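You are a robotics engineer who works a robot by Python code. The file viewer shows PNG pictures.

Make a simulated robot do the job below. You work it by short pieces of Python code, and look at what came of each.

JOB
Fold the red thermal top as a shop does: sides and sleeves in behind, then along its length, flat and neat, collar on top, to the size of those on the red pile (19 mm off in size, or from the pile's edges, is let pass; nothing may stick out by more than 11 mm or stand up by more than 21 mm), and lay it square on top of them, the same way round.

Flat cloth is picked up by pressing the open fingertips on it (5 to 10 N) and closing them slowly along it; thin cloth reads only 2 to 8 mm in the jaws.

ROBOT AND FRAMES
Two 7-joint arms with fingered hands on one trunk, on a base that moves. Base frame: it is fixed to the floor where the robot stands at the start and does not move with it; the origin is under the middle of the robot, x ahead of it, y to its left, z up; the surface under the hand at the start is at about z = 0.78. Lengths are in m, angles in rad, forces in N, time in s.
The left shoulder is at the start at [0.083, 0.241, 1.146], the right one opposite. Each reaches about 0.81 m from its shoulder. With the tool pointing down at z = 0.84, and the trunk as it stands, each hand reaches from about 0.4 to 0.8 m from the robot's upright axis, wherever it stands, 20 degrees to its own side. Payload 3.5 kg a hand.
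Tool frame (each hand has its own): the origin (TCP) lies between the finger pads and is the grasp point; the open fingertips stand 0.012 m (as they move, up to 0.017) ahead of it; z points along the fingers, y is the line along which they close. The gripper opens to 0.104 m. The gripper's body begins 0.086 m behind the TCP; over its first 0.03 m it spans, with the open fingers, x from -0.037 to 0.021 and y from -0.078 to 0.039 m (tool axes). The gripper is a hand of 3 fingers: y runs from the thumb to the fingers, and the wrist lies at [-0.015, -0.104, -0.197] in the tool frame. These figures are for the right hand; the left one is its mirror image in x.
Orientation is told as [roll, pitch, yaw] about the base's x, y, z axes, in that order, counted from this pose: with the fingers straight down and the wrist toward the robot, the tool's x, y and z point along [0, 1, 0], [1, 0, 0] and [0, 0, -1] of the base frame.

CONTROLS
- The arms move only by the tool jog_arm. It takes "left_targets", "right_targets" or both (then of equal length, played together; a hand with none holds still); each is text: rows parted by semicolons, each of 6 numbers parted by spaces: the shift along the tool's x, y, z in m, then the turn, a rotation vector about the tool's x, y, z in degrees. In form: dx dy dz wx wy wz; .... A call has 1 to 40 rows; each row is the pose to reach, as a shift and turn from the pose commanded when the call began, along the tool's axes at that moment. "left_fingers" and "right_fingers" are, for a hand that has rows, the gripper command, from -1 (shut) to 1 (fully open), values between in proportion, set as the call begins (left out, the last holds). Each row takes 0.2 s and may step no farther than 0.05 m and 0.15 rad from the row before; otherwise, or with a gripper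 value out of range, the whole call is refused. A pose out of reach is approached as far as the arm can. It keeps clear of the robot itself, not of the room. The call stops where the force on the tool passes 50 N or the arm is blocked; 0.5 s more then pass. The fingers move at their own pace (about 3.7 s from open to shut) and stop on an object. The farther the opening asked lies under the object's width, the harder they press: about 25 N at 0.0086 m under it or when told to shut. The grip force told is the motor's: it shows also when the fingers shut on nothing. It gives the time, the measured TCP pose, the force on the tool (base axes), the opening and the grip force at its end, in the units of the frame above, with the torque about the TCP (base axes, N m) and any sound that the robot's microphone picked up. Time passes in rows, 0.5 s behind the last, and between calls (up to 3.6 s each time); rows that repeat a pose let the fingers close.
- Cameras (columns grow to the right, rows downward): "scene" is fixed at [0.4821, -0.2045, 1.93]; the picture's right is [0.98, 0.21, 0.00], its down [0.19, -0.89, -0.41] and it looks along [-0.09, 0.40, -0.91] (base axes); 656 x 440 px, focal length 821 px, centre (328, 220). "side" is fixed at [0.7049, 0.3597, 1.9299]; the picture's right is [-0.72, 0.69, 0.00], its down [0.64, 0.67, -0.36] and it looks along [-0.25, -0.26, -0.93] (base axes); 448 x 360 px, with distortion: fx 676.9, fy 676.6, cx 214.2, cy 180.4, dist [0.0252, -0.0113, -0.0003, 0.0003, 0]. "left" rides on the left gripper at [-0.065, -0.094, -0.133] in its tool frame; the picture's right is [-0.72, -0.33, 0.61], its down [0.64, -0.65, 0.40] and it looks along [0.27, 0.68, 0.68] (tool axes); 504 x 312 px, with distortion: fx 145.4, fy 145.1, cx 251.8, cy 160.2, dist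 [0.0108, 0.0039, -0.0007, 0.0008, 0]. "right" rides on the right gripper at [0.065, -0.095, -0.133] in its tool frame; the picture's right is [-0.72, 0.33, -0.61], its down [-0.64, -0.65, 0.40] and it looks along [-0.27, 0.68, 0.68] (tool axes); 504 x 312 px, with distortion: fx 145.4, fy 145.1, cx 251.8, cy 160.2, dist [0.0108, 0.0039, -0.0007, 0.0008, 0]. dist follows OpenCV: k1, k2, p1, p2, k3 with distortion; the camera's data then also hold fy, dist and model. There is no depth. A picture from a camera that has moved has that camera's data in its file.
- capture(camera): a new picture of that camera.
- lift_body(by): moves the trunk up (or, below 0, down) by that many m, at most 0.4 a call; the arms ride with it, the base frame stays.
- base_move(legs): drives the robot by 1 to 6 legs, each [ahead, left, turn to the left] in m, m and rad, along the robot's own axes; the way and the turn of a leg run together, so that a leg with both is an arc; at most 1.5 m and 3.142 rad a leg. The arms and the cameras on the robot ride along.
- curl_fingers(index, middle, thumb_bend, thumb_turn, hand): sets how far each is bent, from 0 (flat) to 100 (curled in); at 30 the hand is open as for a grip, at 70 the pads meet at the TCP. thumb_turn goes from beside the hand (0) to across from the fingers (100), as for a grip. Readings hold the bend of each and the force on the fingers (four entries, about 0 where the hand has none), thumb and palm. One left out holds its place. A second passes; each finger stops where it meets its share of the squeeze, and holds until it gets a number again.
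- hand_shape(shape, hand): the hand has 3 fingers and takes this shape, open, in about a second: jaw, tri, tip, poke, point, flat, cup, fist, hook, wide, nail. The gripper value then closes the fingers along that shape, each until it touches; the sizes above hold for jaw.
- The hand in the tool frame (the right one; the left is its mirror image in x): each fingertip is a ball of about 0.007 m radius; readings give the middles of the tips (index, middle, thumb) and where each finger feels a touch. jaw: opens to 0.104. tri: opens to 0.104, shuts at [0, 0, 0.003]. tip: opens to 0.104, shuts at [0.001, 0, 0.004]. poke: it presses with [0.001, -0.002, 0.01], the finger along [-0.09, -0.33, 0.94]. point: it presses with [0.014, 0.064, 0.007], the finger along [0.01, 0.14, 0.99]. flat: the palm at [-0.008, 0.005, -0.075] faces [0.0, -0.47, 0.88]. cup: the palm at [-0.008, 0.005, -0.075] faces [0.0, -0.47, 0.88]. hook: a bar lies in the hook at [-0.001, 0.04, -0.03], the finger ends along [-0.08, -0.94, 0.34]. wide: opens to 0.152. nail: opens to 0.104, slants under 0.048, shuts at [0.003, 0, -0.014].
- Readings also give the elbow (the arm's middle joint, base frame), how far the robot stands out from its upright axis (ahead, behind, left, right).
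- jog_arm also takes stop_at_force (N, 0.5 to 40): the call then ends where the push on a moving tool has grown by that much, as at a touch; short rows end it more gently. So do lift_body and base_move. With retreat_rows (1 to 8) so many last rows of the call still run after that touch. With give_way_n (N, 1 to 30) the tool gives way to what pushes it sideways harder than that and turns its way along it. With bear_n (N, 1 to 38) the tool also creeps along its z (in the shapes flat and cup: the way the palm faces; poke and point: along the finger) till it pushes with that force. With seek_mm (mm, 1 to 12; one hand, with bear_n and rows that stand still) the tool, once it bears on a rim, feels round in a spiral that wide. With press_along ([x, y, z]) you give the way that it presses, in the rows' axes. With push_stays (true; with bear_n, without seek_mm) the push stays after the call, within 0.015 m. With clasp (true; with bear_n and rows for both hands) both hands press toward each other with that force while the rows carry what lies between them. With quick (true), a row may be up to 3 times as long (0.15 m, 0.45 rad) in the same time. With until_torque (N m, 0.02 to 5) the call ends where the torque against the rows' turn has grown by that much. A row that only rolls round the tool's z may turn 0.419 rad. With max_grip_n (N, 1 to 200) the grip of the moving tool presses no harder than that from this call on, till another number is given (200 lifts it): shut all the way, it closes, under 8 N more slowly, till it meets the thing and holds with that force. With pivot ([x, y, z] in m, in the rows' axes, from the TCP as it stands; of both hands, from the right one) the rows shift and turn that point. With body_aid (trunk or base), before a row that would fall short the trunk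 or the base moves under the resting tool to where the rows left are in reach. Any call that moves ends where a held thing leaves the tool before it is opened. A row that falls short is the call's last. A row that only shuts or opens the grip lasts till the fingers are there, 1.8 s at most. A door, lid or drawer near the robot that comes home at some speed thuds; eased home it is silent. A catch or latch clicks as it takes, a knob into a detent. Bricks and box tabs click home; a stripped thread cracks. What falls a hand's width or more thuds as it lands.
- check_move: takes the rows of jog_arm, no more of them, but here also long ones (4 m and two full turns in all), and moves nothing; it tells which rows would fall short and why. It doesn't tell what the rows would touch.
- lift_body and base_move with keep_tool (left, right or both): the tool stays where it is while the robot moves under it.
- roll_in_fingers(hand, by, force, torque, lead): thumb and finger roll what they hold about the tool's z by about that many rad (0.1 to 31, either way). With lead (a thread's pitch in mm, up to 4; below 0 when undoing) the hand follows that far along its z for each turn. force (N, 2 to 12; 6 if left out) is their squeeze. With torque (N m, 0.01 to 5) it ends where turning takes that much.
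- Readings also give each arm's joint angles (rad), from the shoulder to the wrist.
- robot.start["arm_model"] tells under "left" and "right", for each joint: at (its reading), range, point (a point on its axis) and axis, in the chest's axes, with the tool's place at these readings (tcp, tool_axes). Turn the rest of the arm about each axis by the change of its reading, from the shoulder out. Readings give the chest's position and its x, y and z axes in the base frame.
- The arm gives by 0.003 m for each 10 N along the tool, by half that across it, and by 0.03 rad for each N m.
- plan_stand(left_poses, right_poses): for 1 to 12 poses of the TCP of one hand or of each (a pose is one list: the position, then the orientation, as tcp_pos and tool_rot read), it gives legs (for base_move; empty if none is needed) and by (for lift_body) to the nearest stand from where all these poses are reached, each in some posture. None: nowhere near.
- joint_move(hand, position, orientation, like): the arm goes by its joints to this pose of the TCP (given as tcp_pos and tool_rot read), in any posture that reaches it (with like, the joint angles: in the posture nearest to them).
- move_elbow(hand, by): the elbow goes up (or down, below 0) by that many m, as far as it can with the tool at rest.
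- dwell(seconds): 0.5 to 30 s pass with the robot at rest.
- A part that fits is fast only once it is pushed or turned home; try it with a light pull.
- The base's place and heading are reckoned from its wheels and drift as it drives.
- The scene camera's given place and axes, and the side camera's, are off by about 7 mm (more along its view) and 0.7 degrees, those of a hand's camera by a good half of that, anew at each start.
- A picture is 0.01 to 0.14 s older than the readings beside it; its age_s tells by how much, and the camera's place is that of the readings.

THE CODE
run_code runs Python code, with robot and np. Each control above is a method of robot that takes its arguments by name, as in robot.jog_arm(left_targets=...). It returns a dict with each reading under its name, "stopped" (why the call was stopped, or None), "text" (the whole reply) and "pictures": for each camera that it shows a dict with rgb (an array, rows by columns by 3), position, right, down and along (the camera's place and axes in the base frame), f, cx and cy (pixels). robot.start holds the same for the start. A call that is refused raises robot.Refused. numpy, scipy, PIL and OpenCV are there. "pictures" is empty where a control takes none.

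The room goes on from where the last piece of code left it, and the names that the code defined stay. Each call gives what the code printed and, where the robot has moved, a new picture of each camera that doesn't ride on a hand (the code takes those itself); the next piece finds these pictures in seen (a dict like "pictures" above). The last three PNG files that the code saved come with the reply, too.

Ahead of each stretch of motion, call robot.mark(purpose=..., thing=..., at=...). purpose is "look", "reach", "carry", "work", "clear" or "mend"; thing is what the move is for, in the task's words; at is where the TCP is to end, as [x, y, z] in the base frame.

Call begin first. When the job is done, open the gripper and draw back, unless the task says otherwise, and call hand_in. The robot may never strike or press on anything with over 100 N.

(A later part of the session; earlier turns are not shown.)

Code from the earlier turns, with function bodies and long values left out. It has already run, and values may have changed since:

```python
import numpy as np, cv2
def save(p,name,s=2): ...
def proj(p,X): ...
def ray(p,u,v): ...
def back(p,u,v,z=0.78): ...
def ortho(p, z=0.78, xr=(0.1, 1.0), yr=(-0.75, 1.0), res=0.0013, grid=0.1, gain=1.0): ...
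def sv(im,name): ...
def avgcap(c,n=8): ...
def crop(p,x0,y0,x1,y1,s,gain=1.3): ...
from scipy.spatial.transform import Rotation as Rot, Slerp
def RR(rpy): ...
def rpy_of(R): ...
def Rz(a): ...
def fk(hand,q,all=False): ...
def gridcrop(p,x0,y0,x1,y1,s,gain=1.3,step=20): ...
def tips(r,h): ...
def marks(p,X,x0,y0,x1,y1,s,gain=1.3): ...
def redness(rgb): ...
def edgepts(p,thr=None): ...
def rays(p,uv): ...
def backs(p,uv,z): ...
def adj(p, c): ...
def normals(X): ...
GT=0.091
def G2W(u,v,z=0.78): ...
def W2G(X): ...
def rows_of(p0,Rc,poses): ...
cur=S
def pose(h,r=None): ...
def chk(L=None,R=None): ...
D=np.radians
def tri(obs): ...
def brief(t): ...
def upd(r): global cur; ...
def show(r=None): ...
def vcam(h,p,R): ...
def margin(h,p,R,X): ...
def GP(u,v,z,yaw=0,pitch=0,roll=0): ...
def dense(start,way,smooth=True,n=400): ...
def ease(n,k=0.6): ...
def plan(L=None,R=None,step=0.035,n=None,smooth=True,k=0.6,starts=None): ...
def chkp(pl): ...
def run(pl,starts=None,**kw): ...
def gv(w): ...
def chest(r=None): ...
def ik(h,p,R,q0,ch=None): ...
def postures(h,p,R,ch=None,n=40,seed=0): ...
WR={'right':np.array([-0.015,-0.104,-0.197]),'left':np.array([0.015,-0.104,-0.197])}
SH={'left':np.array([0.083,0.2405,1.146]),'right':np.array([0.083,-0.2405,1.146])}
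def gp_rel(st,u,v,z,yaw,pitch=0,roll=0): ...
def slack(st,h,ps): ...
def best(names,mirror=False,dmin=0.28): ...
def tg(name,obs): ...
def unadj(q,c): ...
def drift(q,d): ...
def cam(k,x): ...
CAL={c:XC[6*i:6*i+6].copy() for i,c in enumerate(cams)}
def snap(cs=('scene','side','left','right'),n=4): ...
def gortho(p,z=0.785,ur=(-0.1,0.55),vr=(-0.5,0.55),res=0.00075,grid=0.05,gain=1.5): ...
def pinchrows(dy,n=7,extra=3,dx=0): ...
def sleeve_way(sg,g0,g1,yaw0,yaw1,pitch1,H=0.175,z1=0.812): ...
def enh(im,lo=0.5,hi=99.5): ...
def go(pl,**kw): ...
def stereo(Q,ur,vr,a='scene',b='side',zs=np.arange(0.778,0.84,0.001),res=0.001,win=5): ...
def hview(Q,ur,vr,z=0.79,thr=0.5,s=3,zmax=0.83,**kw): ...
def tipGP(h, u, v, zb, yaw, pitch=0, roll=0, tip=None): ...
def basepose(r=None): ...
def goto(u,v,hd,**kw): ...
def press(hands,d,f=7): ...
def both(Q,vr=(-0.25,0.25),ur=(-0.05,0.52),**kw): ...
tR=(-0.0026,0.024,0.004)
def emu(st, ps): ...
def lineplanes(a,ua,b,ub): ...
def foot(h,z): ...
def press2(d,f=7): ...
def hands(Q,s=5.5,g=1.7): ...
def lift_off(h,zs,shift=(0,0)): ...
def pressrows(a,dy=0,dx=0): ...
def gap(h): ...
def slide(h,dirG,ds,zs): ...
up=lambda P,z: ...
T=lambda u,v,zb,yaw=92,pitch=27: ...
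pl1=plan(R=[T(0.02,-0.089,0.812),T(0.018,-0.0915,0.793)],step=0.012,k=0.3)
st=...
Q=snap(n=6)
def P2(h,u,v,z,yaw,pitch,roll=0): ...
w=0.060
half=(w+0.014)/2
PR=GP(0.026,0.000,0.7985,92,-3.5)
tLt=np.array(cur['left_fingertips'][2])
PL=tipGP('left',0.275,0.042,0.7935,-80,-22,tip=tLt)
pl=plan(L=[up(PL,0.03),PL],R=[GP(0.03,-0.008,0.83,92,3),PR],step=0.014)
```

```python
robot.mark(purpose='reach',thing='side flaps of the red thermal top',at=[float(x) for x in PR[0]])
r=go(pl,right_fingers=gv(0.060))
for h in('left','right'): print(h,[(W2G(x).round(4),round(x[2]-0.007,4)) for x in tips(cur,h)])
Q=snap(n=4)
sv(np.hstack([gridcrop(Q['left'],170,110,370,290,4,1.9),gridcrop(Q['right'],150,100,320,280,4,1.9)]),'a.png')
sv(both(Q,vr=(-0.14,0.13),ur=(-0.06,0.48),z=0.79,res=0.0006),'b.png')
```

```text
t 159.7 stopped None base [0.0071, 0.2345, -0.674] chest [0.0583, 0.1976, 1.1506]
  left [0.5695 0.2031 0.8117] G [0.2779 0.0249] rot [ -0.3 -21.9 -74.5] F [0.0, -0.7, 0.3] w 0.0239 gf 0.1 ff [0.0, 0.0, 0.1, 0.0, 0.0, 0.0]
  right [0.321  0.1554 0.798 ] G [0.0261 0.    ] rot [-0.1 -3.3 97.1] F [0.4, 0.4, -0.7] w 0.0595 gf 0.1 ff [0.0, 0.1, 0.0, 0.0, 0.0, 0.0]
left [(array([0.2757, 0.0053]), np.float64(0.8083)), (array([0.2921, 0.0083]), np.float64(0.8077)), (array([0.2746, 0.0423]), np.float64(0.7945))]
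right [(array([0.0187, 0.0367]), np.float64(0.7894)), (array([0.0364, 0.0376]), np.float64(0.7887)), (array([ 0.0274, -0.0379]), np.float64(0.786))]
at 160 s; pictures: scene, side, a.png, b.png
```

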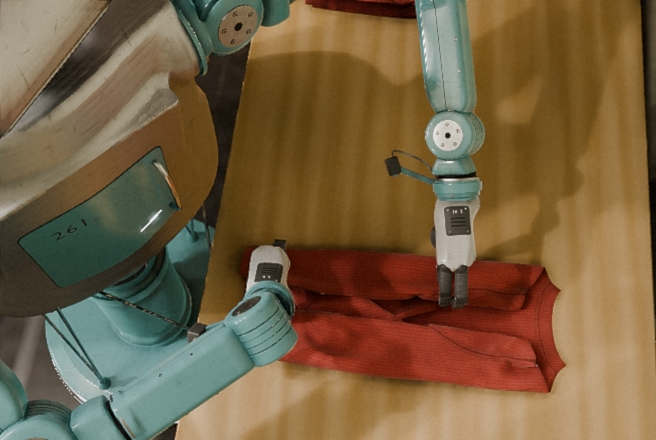

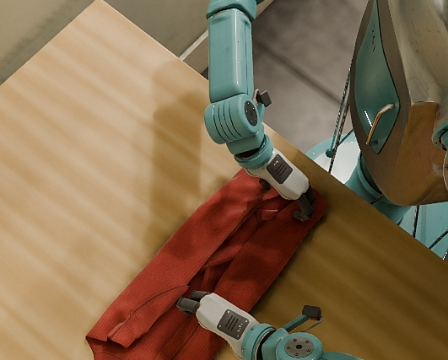

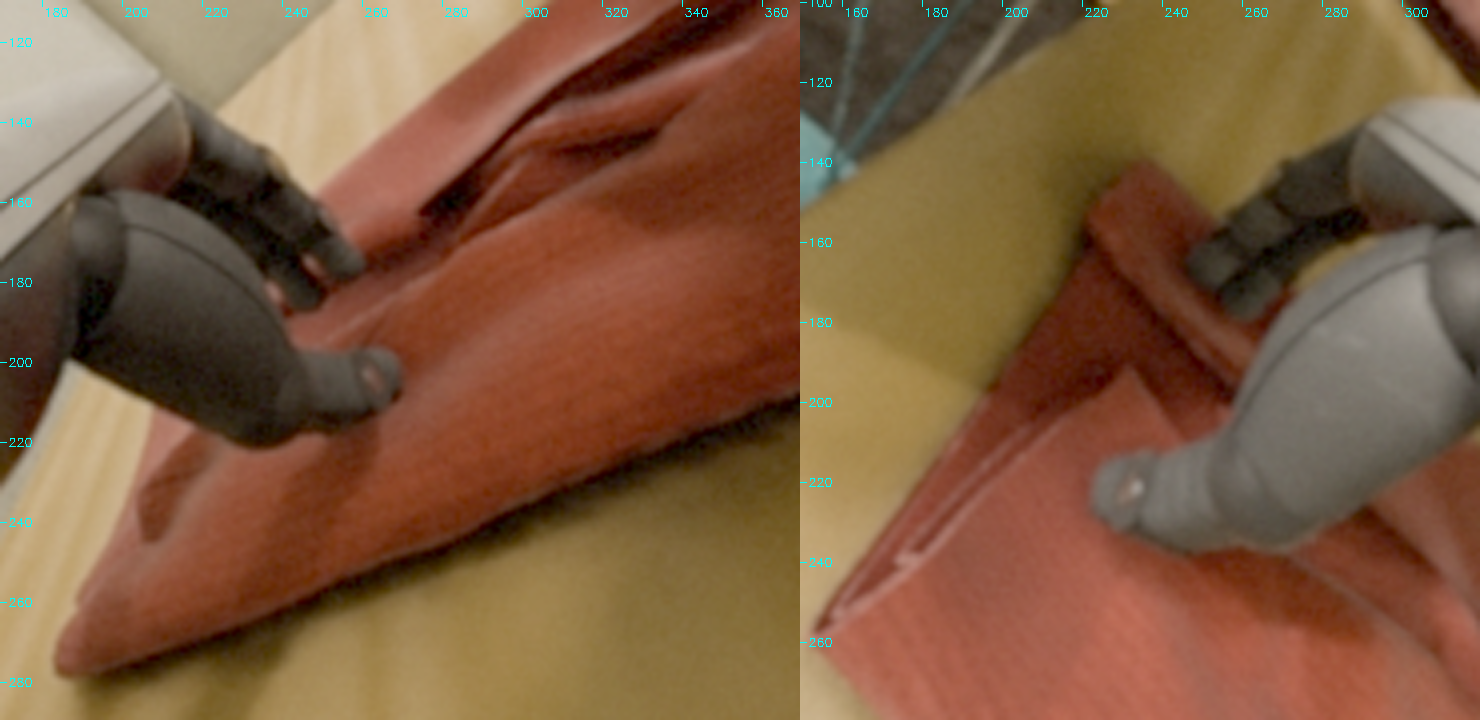

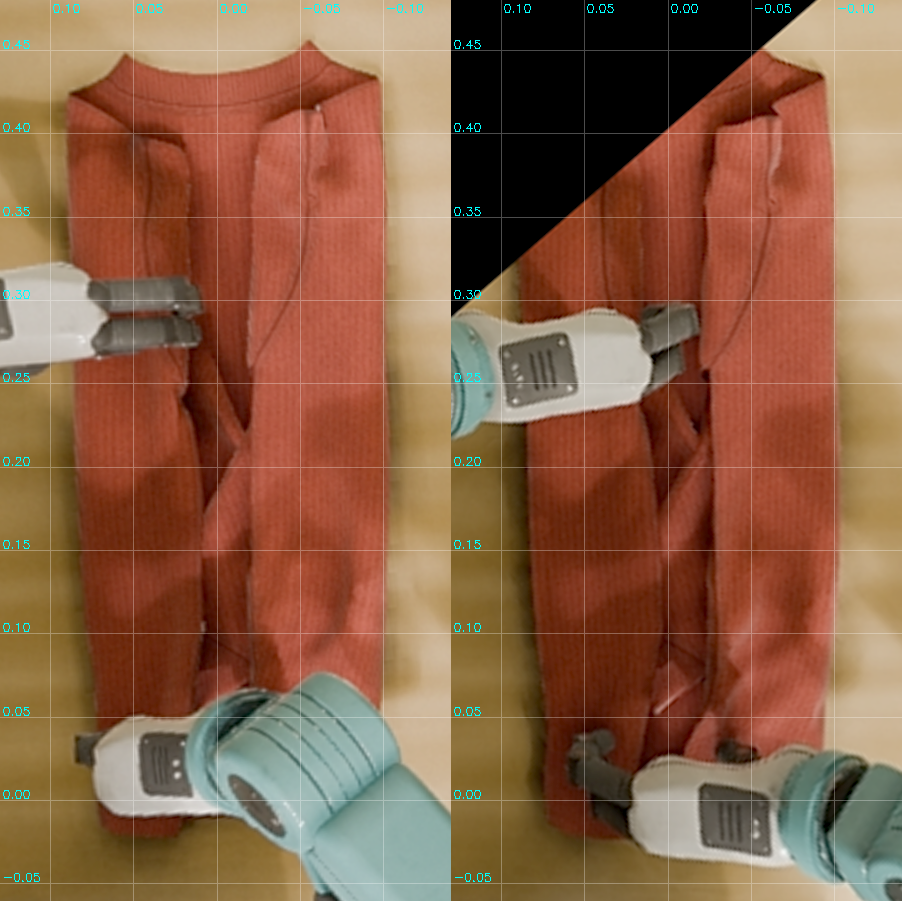

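```python
pL=pose('left'); ss=[0,0.12,0.3,0.5,0.7,0.88,1,1]
dz=[1,1,1,1,1,1,1,1]
eu=Rz(GT)@[1,0,0]
Ls=[(pL[0]+eu*0.014*s+[0,0,-0.0035],pL[1]) for s in ss]
Rs=[GP(0.026+0.003*s,0.0,0.7965-0.001*s,92-11*s,-3.0) for s in ss]
robot.mark(purpose='work',thing='side flaps of the red thermal top',at=[float(x) for x in Rs[-1][0]])
Q0=Q
r=go({'left':Ls,'right':Rs},right_fingers=gv(0.092))
for h in('left','right'): print(h,[(W2G(x).round(4),round(x[2]-0.007,4)) for x in tips(cur,h)])
Q=snap(n=4)
sv(np.hstack([gortho(q['right'],0.788,(-0.05,0.1),(-0.12,0.12),0.0004,0.02,2.0) for q in(Q0,Q)]),'a.png')
sv(both(Q,vr=(-0.14,0.13),ur=(-0.06,0.48),z=0.79,res=0.0006),'b.png')
```

```text
t 161.8 stopped None base [0.0071, 0.2345, -0.674] chest [0.0579, 0.1975, 1.1507]
  left [0.5824 0.2045 0.8083] G [0.2909 0.0252] rot [ -0.3 -21.8 -74.5] F [-0.4, -0.8, 0.6] w 0.0245 gf 0.1 ff [0.0, 0.0, 0.0, 0.0, 0.0, 0.0]
  right [0.3239 0.1549 0.7966] G [ 0.029  -0.0007] rot [ 0.3 -2.5 86.2] F [0.5, -2.0, 3.3] w 0.0899 gf 4.4 ff [0.1, 0.0, 0.0, 0.0, 0.0, 0.0]
left [(array([0.2886, 0.0055]), np.float64(0.8049)), (array([0.3051, 0.0085]), np.float64(0.8043)), (array([0.2876, 0.0425]), np.float64(0.7911))]
right [(array([0.0302, 0.048 ]), np.float64(0.7866)), (array([0.0473, 0.0464]), np.float64(0.7876)), (array([ 0.0208, -0.0487]), np.float64(0.7833))]
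at 162 s; pictures: scene, side, a.png, b.png
```

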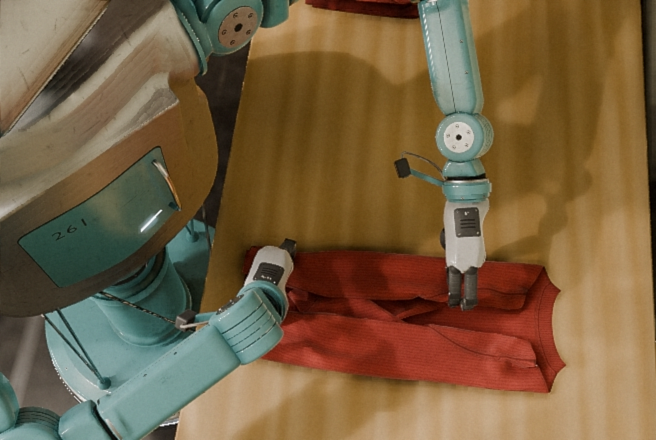

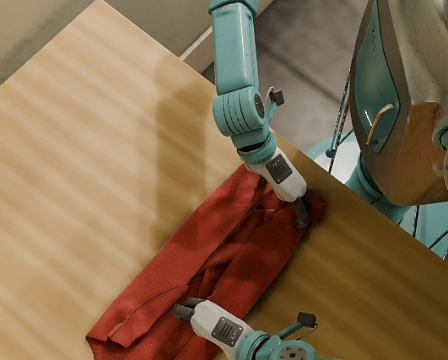

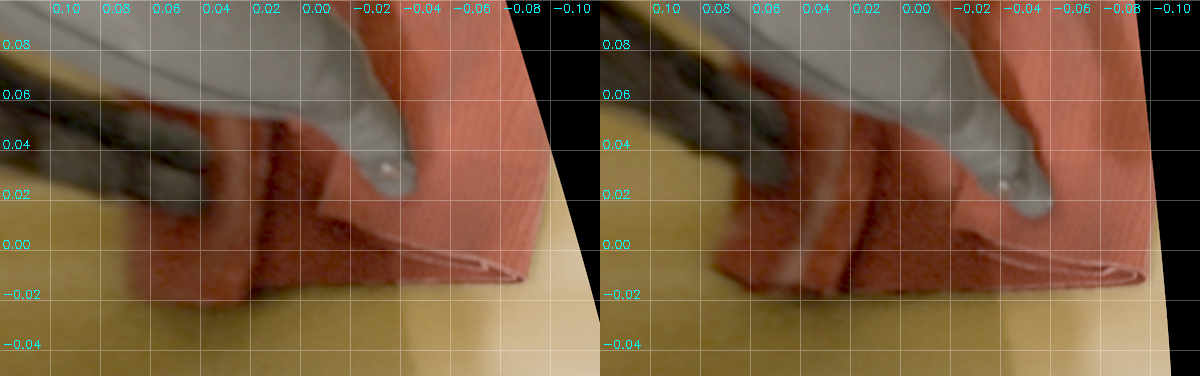

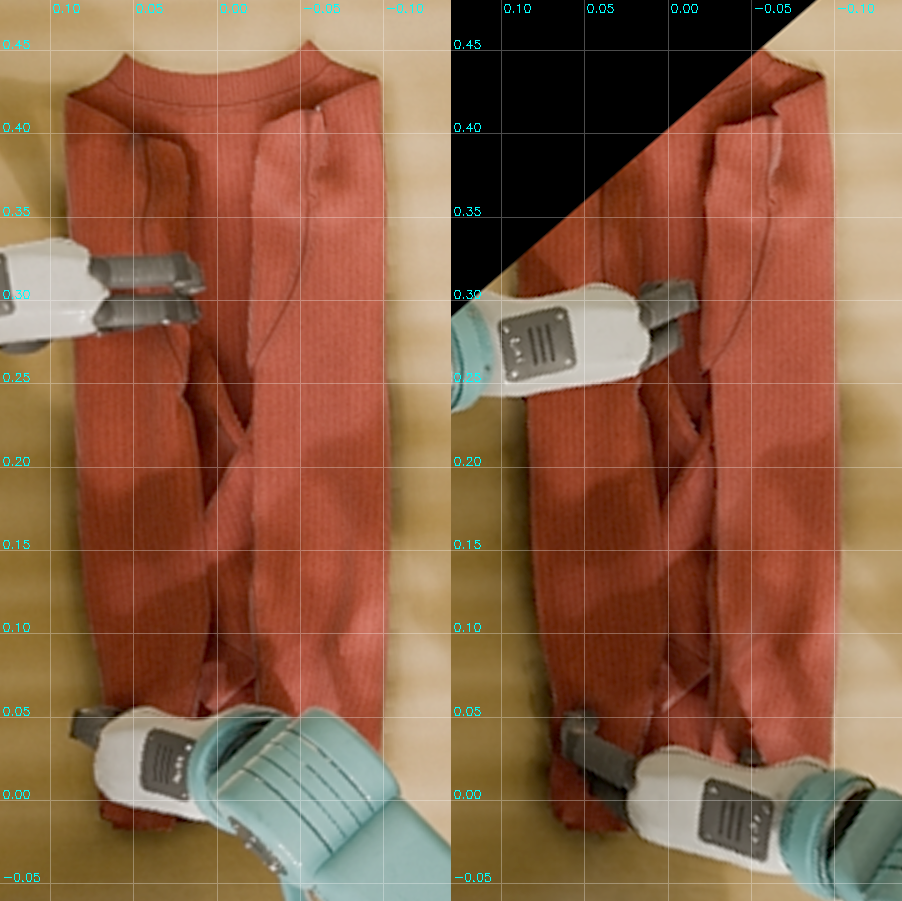

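```python
S=avgcap('scene',12); S=adj(S,CAL['scene'])
sv(gridcrop(S,295,0,435,30,10,2.2),'a.png')
sv(gortho(S,0.81,(-0.02,0.25),(0.46,0.58),0.0003,0.02,2.2),'b.png')
print(SH,WR)
print(robot.start['arm_model']['left'])
```

```text
{'left': array([0.083 , 0.2405, 1.146 ]), 'right': array([ 0.083 , -0.2405,  1.146 ])} {'right': array([-0.015, -0.104, -0.197]), 'left': array([ 0.015, -0.104, -0.197])}
{'at': [0.79814, 1.07914, -0.05114, 2.44416, 1.18473, -1.89333, 0.81489], 'range': [[-1.15192, 2.96706], [-0.40143, 2.56563], [-2.56563, 2.56563], [0.03491, 2.51327], [-2.86234, 2.86234], [-2.00713, 2.00713], [-3.00197, 3.00197]], 'point': [[0.02, 0.1735, 0.0], [0.02, 0.2405, 0.0], [0.0506, 0.3203, -0.0298], [0.1429, 0.5057, -0.0797], [0.1839, 0.4599, -0.0091], [0.2235, 0.329, 0.1218], [0.2638, 0.329, 0.0844]], 'axis': [[0.0, -1.0, 0.0], [0.698, 0.0, 0.7161], [-0.3381, -0.8815, 0.3295], [0.5947, -0.4715, -0.6511], [-0.2093, 0.6912, -0.6917], [-0.4952, -0.6849, -0.5345], [-0.7334, -0.0003, 0.6798]], 'slides': [False, False, False, False, False, False, False], 'tcp': [0.3611, 0.314, -0.0539], 'tool_axes': [[0.0007, 1.0, 0.0012], [0.9843, -0.0009, 0.1766], [0.1766, 0.0011, -0.9843]]}
at 162 s; pictures: a.png, b.png
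```

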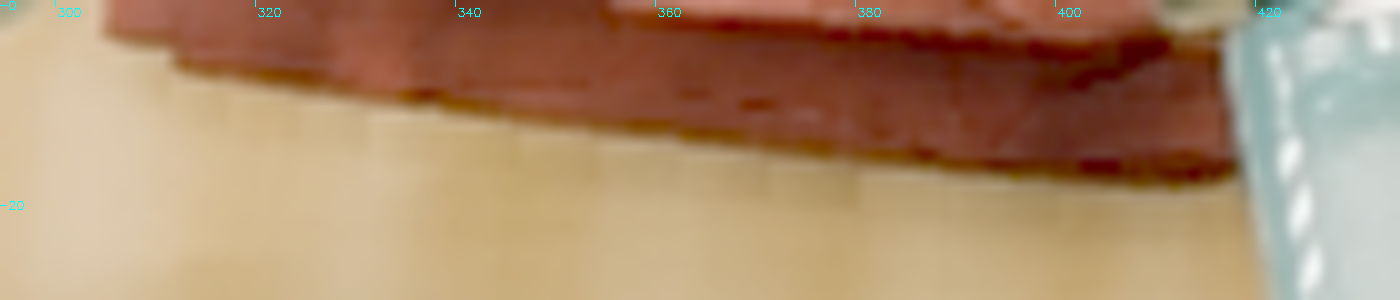

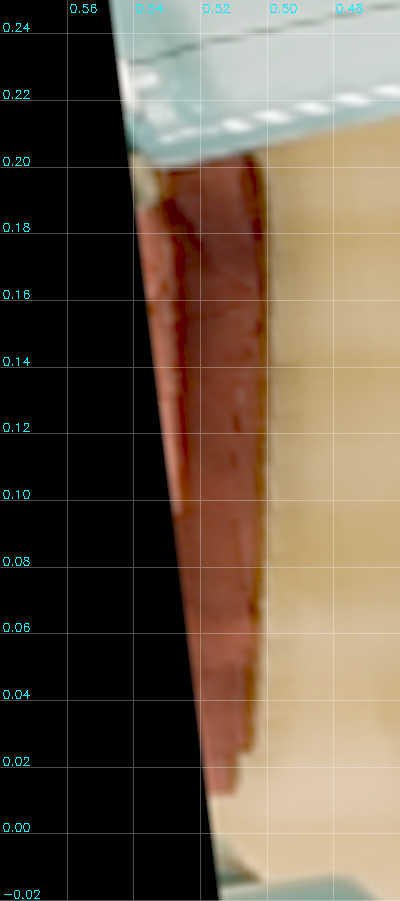

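```python
def TP(u,v,z,yaw,pitch,tilt=0):
    # tilt: turn about the tool's own y (the closing line)
    p,R=GP(u,v,z,yaw,pitch); return p,R@Rot.from_rotvec([0,D(tilt),0]).as_matrix()
def rel(st,P):
    Rg=Rz(-GT); pg=np.r_[W2G(P[0]),P[0][2]]; R=Rz(-D(st[2])); return R@(pg-[st[0],st[1],0]),R@Rg@P[1]
def emuP(st,P):
    p,R=rel(st,P); b=basepose(); return Rz(b[2])@p+[b[0],b[1],0],Rz(b[2])@R
CAMO={'left':np.array([-0.065,-0.094,-0.133]),'right':np.array([0.065,-0.095,-0.133])}
def info(st,h,P):
    p,R=rel(st,P); w=p+R@WR[h]; c=P[0]+P[1]@CAMO[h]
    Pe=emuP(st,P); q,e,pts=ik(h,Pe[0],Pe[1],np.array(cur[h+'_joint_angles']) if h+'_joint_angles' in cur else None)
    return f'{h} d {np.linalg.norm(w-SH[h]):.3f} wrist {w.round(3)} cam {W2G(c).round(3)} {c[2]:.3f} q {q.round(2)} e {e:.4f}'
print([k for k in cur if 'joint' in k])
```

```text
['left_joint angles', 'right_joint angles', "left joints allow a turn about the tool's z of", "right joints allow a turn about the tool's z of"]
at 162 s; pictures: none, as the robot has not moved
```

```python
def info(st,h,P,q0=None):
    p,R=rel(st,P); w=p+R@WR[h]; c=P[0]+P[1]@CAMO[h]
    Pe=emuP(st,P); q,e,pts=ik(h,Pe[0],Pe[1],np.array(cur[h+'_joint angles']) if q0 is None else q0)
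    return f'{h} d {np.linalg.norm(w-SH[h]):.3f} wrist {w.round(3)} cam {W2G(c).round(3)} {c[2]:.3f} q {q.round(2)} e {e:.4f}'
st=(-0.272,-0.005,2)
for t in (5,-5):
    print(t,info(st,'left',TP(0.42,0.078,0.793,-10,5,t))); print(t,info(st,'right',TP(0.431,-0.084,0.793,10,5,-t)))
st2=(-0.47,-0.012,2)
for pit in(-30,-45):
    print(pit,info(st2,'left',TP(0.025,0.075,0.815,-10,pit,-5))); print(pit,info(st2,'right',TP(0.025,-0.087,0.815,10,pit,5)))
for st3 in((-0.47,-0.012,2),(-0.35,-0.012,2),(-0.28,-0.012,2)):
  for pit in(30,45):
    print(st3,pit,info(st3,'left',TP(0.19,0.06,0.805,-5,pit,-15))); print(st3,pit,info(st3,'right',TP(0.19,-0.07,0.805,5,pit,15)))
print(cur['left_joint angles'],cur['right_joint angles'])
```

```text
5 left d 0.571 wrist [0.61  0.075 0.999] cam [0.325 0.017] 0.928 q [ 1.42 -0.01 -1.4   0.6   0.9  -0.93  0.51] e 0.0002
5 right d 0.565 wrist [ 0.614 -0.113  0.999] cam [ 0.335 -0.023] 0.928 q [ 1.43  0.1  -1.42  0.69  0.91 -0.95  0.57] e 0.0001
-5 left d 0.570 wrist [0.616 0.108 0.996] cam [0.33 0.04] 0.939 q [ 1.41  0.06 -1.35  0.63  1.06 -0.86  0.45] e 0.0002
-5 right d 0.564 wrist [ 0.619 -0.147  0.996] cam [ 0.34  -0.046] 0.939 q [ 1.4   0.17 -1.35  0.71  1.04 -0.87  0.51] e 0.0001
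-30 left d 0.336 wrist [0.321 0.14  0.932] cam [-0.132  0.049] 0.888 q [ 0.61  0.62 -1.12  2.11  2.79  1.05 -1.91] e 0.0001
-30 right d 0.325 wrist [ 0.311 -0.15   0.932] cam [-0.133 -0.061] 0.887 q [-0.08 -0.37 -0.11  2.16  0.04 -0.79 -0.38] e 0.0001
-45 left d 0.355 wrist [0.298 0.145 0.879] cam [-0.146  0.051] 0.846 q [ 0.35  0.56 -0.97  2.03  2.29  0.79 -1.74] e 0.0001
-45 right d 0.347 wrist [ 0.287 -0.153  0.879] cam [-0.147 -0.063] 0.846 q [-0.19 -0.37 -0.06  2.06  0.57 -0.41 -0.88] e 0.0001
(-0.47, -0.012, 2) 30 left d 0.617 wrist [0.673 0.114 1.018] cam [0.179 0.033] 0.978 q [ 1.52 -0.11 -1.44  0.2   1.55 -1.15  0.3 ] e 0.0275
(-0.47, -0.012, 2) 30 right d 0.602 wrist [ 0.664 -0.146  1.018] cam [ 0.178 -0.043] 0.978 q [ 1.51 -0.06 -1.39  0.2   1.51 -1.17  0.31] e 0.0156
(-0.47, -0.012, 2) 45 left d 0.672 wrist [0.728 0.107 1.01 ] cam [0.224 0.029] 0.974 q [ 1.52 -0.11 -1.43  0.2   1.58 -1.33  0.34] e 0.0718
(-0.47, -0.012, 2) 45 right d 0.658 wrist [ 0.719 -0.143  1.01 ] cam [ 0.223 -0.039] 0.975 q [ 1.52 -0.05 -1.36  0.2   1.52 -1.35  0.36] e 0.0599
(-0.35, -0.012, 2) 30 left d 0.503 wrist [0.553 0.118 1.018] cam [0.179 0.033] 0.978 q [ 1.32  0.34 -1.3   1.26  1.21 -1.32  0.89] e 0.0001
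(-0.35, -0.012, 2) 30 right d 0.489 wrist [ 0.544 -0.142  1.018] cam [ 0.178 -0.043] 0.978 q [ 1.28  0.42 -1.25  1.35  1.18 -1.34  0.95] e 0.0001
(-0.35, -0.012, 2) 45 left d 0.557 wrist [0.608 0.111 1.01 ] cam [0.224 0.029] 0.974 q [ 1.46  0.14 -1.48  0.79  1.58 -1.41  0.66] e 0.0002
(-0.35, -0.012, 2) 45 right d 0.543 wrist [ 0.599 -0.139  1.01 ] cam [ 0.223 -0.039] 0.975 q [ 1.42  0.26 -1.41  0.94  1.51 -1.42  0.76] e 0.0001
(-0.28, -0.012, 2) 30 left d 0.437 wrist [0.483 0.12  1.018] cam [0.179 0.033] 0.978 q [ 1.14  0.45 -1.16  1.65  1.05 -1.46  1.07] e 0.0002
(-0.28, -0.012, 2) 30 right d 0.424 wrist [ 0.474 -0.14   1.018] cam [ 0.178 -0.043] 0.978 q [ 1.11  0.52 -1.14  1.71  1.04 -1.47  1.13] e 0.0001
(-0.28, -0.012, 2) 45 left d 0.492 wrist [0.538 0.113 1.01 ] cam [0.224 0.029] 0.974 q [ 1.36  0.37 -1.41  1.33  1.45 -1.43  0.97] e 0.0001
(-0.28, -0.012, 2) 45 right d 0.478 wrist [ 0.529 -0.137  1.01 ] cam [ 0.223 -0.039] 0.975 q [ 1.33  0.45 -1.39  1.42  1.43 -1.43  1.04] e 0.0001
[0.304, 1.433, -0.707, 1.913, 2.274, -0.134, -1.124] [1.171, 0.051, -1.484, 1.621, 1.45, -1.11, -0.747]
at 162 s; pictures: none, as the robot has not moved
```

```python
def simq(pl):
    out={}
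    for h in pl:
        q=np.array(cur[h+'_joint angles']); mx=0; Qs=[]
        for p,R in pl[h]:
            q,e,_=ik(h,p,R,q); mx=max(mx,e); Qs.append(q)
        Qs=np.array(Qs); print(h,'maxerr',round(mx,4),'end',q.round(2),'q6 range',Qs[:,5].min().round(2),Qs[:,5].max().round(2))
pL=pose('left'); pR=pose('right')
L=[(pL[0]+[0,0,0.018],pL[1]),GP(0.31,0.045,0.86,-68,-6),GP(0.35,0.078,0.885,-40,4)]
R=[(pR[0]+[0,0,0.02],pR[1]),GP(0.07,-0.025,0.86,72,0),GP(0.23,-0.09,0.90,42,3)]
pl=plan(L=L,R=R,step=0.03)
simq(pl); print(len(pl['left']))
robot.mark(purpose='reach',thing='shoulders of the red thermal top',at=[float(x) for x in G2W(0.431,-0.084,0.795)])
r=go(pl)
print(cur['left_joint angles'],cur['right_joint angles'])
Q=snap(n=4)
sv(both(Q,vr=(-0.14,0.13),ur=(-0.06,0.48),z=0.79,res=0.0006),'a.png')
sv(hview(Q,(-0.04,0.26),(-0.12,0.11),s=3,zmax=0.83),'b.png')
```

```text
left maxerr 0.0005 end [ 0.62  1.44 -0.56  2.03  1.05 -1.05  0.71] q6 range -1.05 -0.13
right maxerr 0.0 end [ 1.51 -0.33 -1.29  0.77  1.43 -1.12 -0.49] q6 range -1.18 -1.12
10
t 163.5 stopped stopped in row 3 (right hand): the held thing left the tool; the commanded pose is now the measured one base [0.007, 0.2346, -0.674] chest [0.058, 0.1977, 1.1508]
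  left [0.5862 0.2091 0.8416] G [0.2951 0.0294] rot [ -0.8 -16.2 -70.5] F [0.0, -0.8, -0.5] w 0.0245 gf 0.0 ff [0.0, 0.0, 0.0, 0.1, 0.0, 0.0]
  right [0.3391 0.1474 0.8393] G [ 0.0434 -0.0096] rot [ 0.1 -1.9 81.9] F [-0.2, -0.9, -0.6] w 0.0949 gf 0.0 ff [0.1, 0.0, 0.0, 0.0, 0.0, 0.0]
[0.229, 1.499, -0.518, 2.019, 1.417, -0.262, -0.134] [1.262, 0.051, -1.442, 1.663, 1.47, -1.134, -0.618]
at 163 s; pictures: scene, side, a.png, b.png
```

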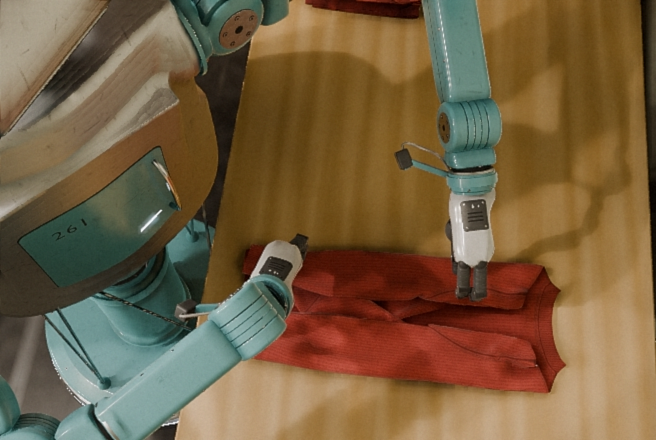

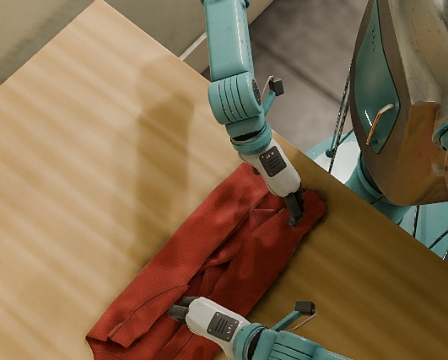

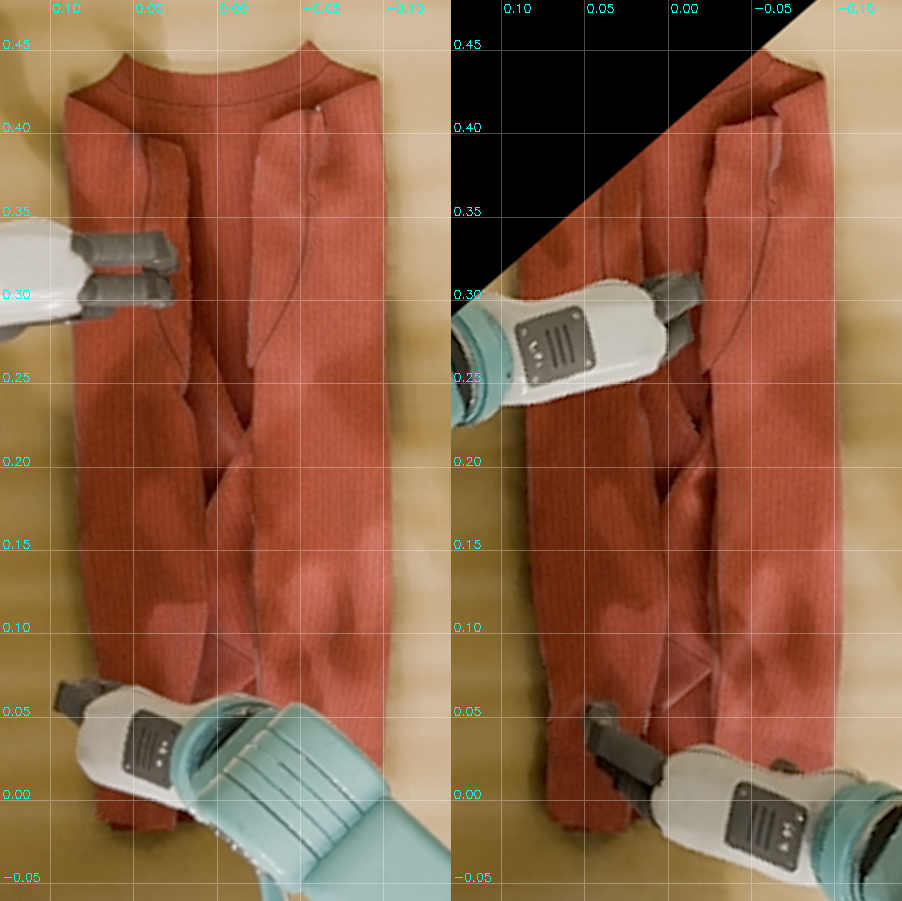

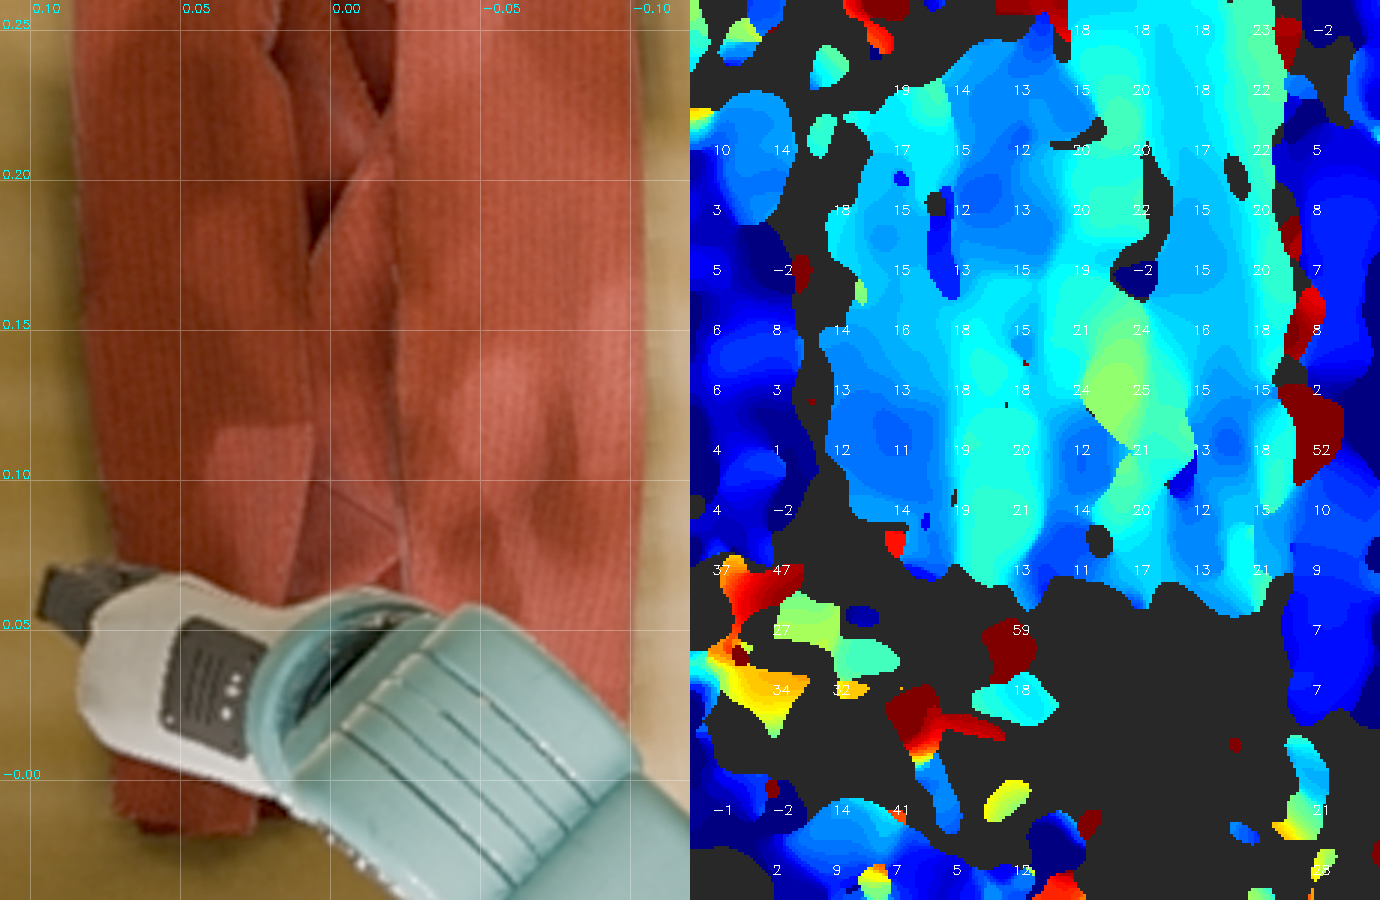

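```python
Q=snap(('left','right'),n=10)
sv(np.hstack([gortho(Q['right'],0.786,(-0.05,0.1),(-0.12,0.12),0.0003,0.02,2.2)]),'a.png')
sv(gridcrop(Q['right'],140,110,290,270,6,2.4),'b.png')
sv(gridcrop(Q['right'],250,0,504,160,5,1.8),'c.png')
```

```text
at 163 s; pictures: a.png, b.png, c.png
```

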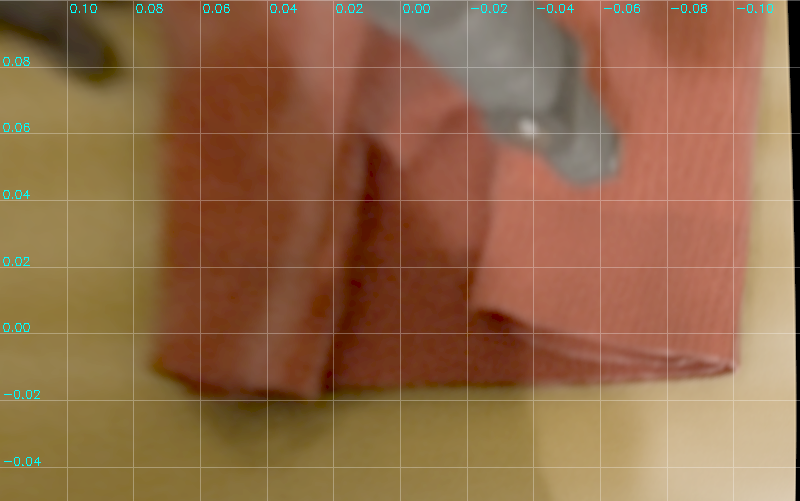

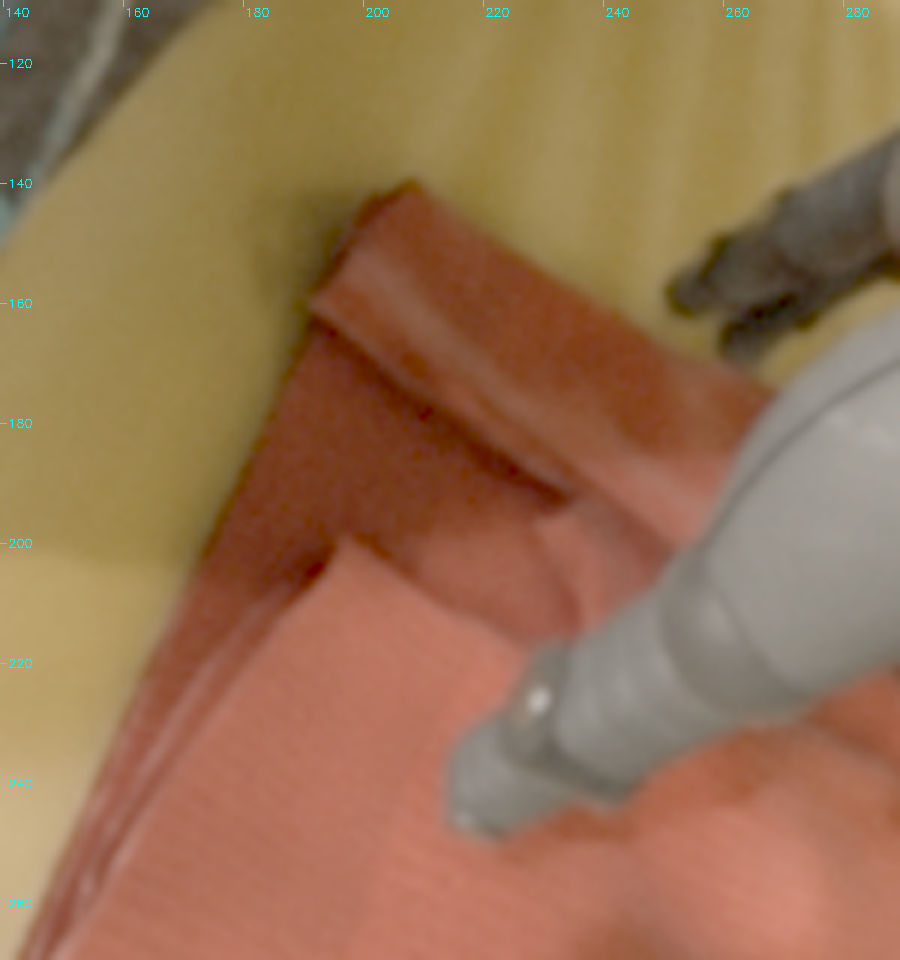

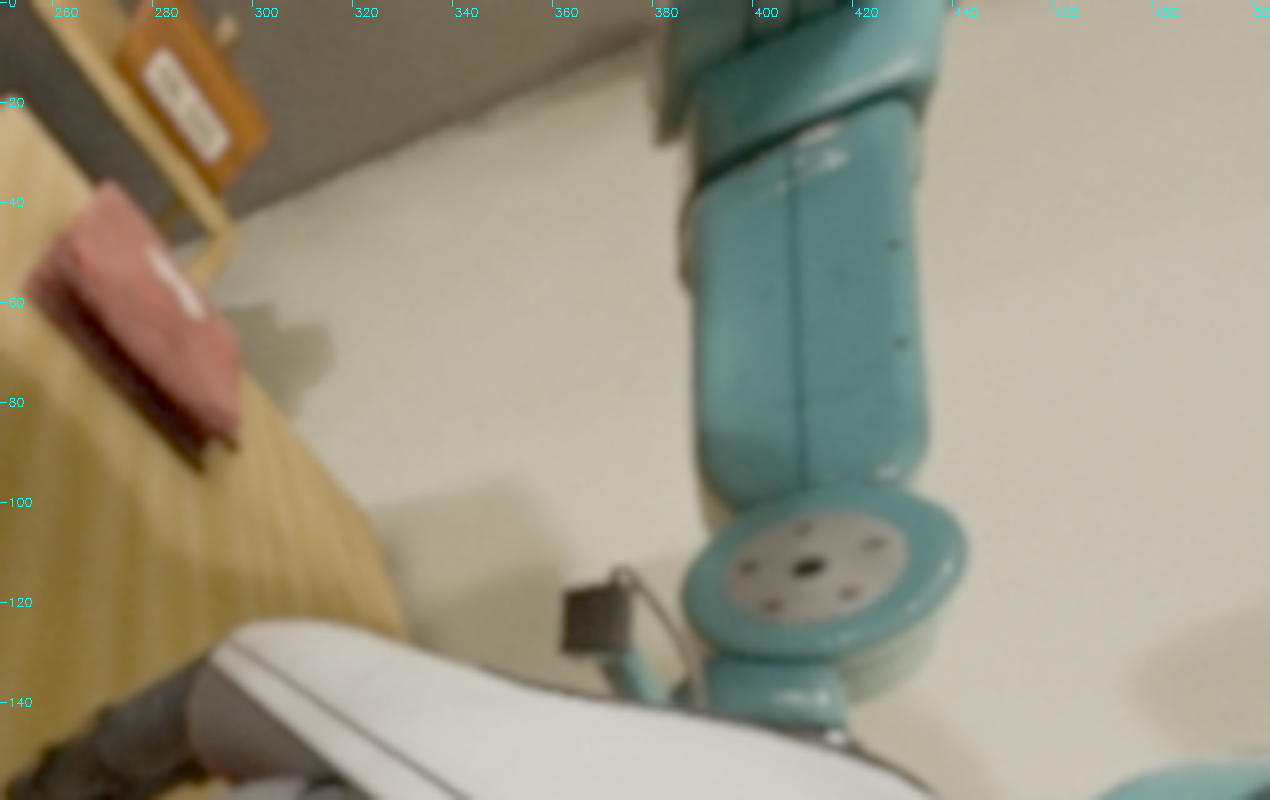

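```python
L=[GP(0.315,0.05,0.868,-64,-5),GP(0.35,0.078,0.885,-40,4)]
R=[GP(0.09,-0.04,0.875,68,0),GP(0.23,-0.09,0.90,42,3)]
pl=plan(L=L,R=R,step=0.028)
simq(pl); print(len(pl['left']))
robot.mark(purpose='reach',thing='shoulders of the red thermal top',at=[float(x) for x in G2W(0.431,-0.084,0.795)])
r=go(pl,right_fingers=gv(0.023))
if r is not None and r['stopped'] is None:
    r=goto(-0.272,-0.005,2,keep_tool='both')
print(r['text'][:300])
print(cur['left_joint angles'],cur['right_joint angles'])
Q=snap(n=4)
sv(both(Q,vr=(-0.14,0.13),ur=(-0.06,0.48),z=0.79,res=0.0006),'a.png')
sv(np.hstack([gortho(Q[c],0.786,(0.3,0.5),(-0.13,0.13),0.0004,0.02,2.0) for c in('left','right')]),'b.png')
```

```text
left maxerr 0.0001 end [ 0.47  1.4  -0.39  2.03  1.04 -1.1   0.68] q6 range -1.1 -0.32
right maxerr 0.0 end [ 1.52 -0.33 -1.31  0.78  1.45 -1.11 -0.49] q6 range -1.17 -1.11
8
t 165.6 stopped None base [0.0071, 0.2346, -0.674] chest [0.0581, 0.1976, 1.1508]
  left [0.6365 0.2628 0.8848] G [0.3501 0.0783] rot [ -0.2   4.2 -34.8] F [-0.4, 0.2, -0.3] w 0.0245 gf 0.1 ff [0.1, 0.0, 0.1, 0.0, 0.1, 0.0]
  right [0.5322 0.084  0.9001] G [ 0.2299 -0.0903] rot [ 0.1  3.2 47.3] F [0.2, 0.2, -0.3] w 0.0239 gf 0.0 ff [0.1, 0.0, 0.0, 0.0, 0.0, 0.0]
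t 172.5 stopped None base [0.0245, 0.1219, 0.137] chest [0.0867, 0.1317, 1.1504]
  left [0.6343 0.2675 0.8852] G [0.3483 0.0832] rot [  0.    4.1 -34. ] F [-0.1, 0.3, -0.3] w 0.0245 gf 0.1 ff [0.1, 0.0, 0.0, 0.1, 0.1, 0.0]
  right [0.5318 0.0892 0.8999] G [ 0.23   -0.0851] rot [ 0.1  3.  48.1] F [0.6, -0.1, -0.3] w 0.0239 gf 0.1 ff [0.0, 0.1, 0.1, 0.1, 0.0, 0.0]
base G [-0.273 -0.005] 2.5
time: 172.5
left_tcp_pos: [0.6343, 0.2675, 0.8852]
left_tool_rot: [0.0, 0.071, -0.593]
left_wrist_force: [-0.1, 0.3, -0.3]
left_ft_torque: [-0.06, 0.01, 0.0]
left_grip_width: 0.0245
left_grip_force: 0.1
left_shape: jaw
left_bend: [61.0, 61.0, 61.0, 100.0]
left_finger forces: [0.1, 0.0, 0.0, 0.1, 0.1
[1.229, 0.248, -0.846, 1.279, 0.888, -1.33, -0.005] [1.648, 0.763, -1.6, 1.997, 1.121, -1.012, 0.646]
at 173 s; pictures: scene, side, a.png, b.png
```

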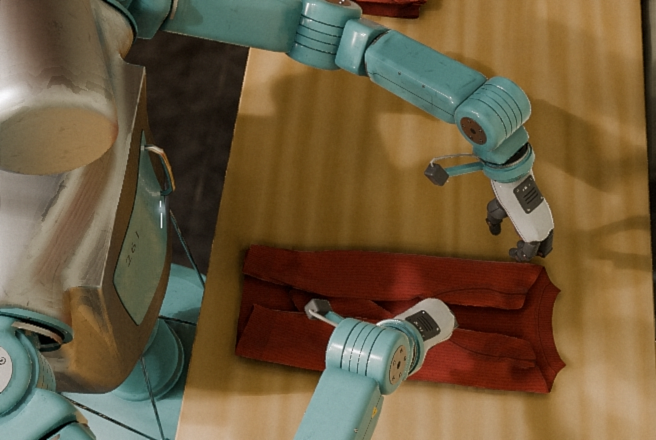

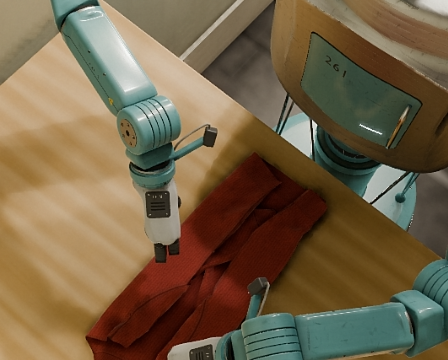

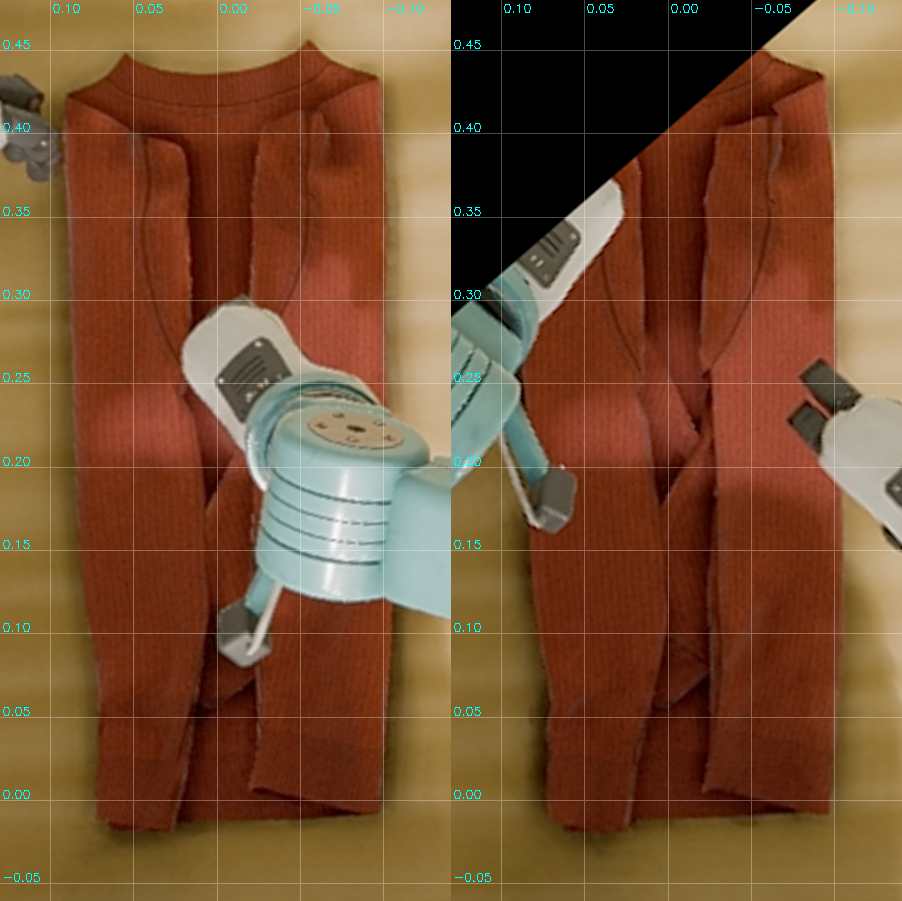

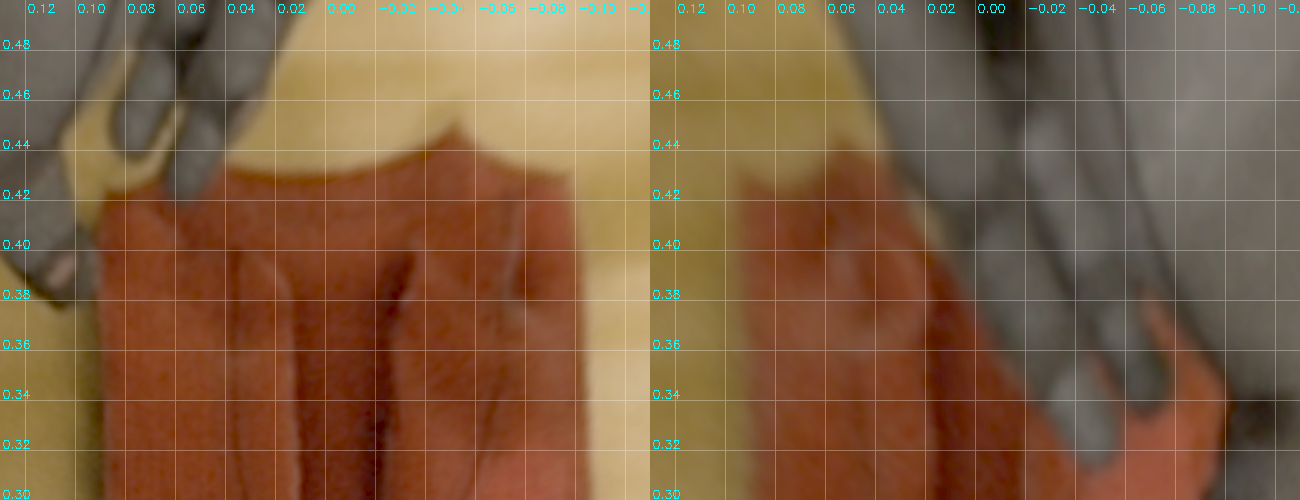

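```python
def TT(h,u,v,zb,yaw,pitch,tilt,tip=None):
    R=TP(0,0,0,yaw,pitch,tilt)[1]; t=np.mean(cur[h+'_fingertips'][:2],0) if tip is None else np.array(tip)
    return G2W(u,v,zb+0.007)-R@t,R
def tipsat(h,P): return [(W2G(x).round(4),round(float(x[2])-0.007,4)) for x in P[0]+np.array(cur[h+'_fingertips'])@P[1].T]
PL=TT('left',0.4385,0.074,0.788,-4,5,-6); PR=TT('right',0.444,-0.081,0.788,4,5,6)
print(tipsat('left',PL)); print(tipsat('right',PR))
sh=lambda P,du,dv,dz:(P[0]+Rz(GT)@[du,dv,dz],P[1])
pl=plan(L=[TT('left',0.432,0.076,0.825,-10,5,-6),PL],R=[TT('right',0.40,-0.085,0.85,18,5,5),TT('right',0.44,-0.082,0.812,6,5,6),PR],step=0.025)
simq(pl); print(len(pl['left']),chkp(pl))
```

```text
[(array([0.4381, 0.0657]), 0.7891), (array([0.4389, 0.0823]), 0.7869), (array([0.3997, 0.0741]), 0.7927)]
[(array([ 0.4429, -0.0727]), 0.7887), (array([ 0.4451, -0.0893]), 0.7873), (array([ 0.4055, -0.0813]), 0.7924)]
left maxerr 0.0 end [ 1.28 -0.03 -0.86  0.64  0.59 -1.01  0.47] q6 range -1.32 -1.01
right maxerr 0.0 end [ 1.49  0.23 -1.59  0.84  1.12 -0.85  0.8 ] q6 range -1.01 -0.85
10 every row is in reach
at 173 s; pictures: scene, side
```

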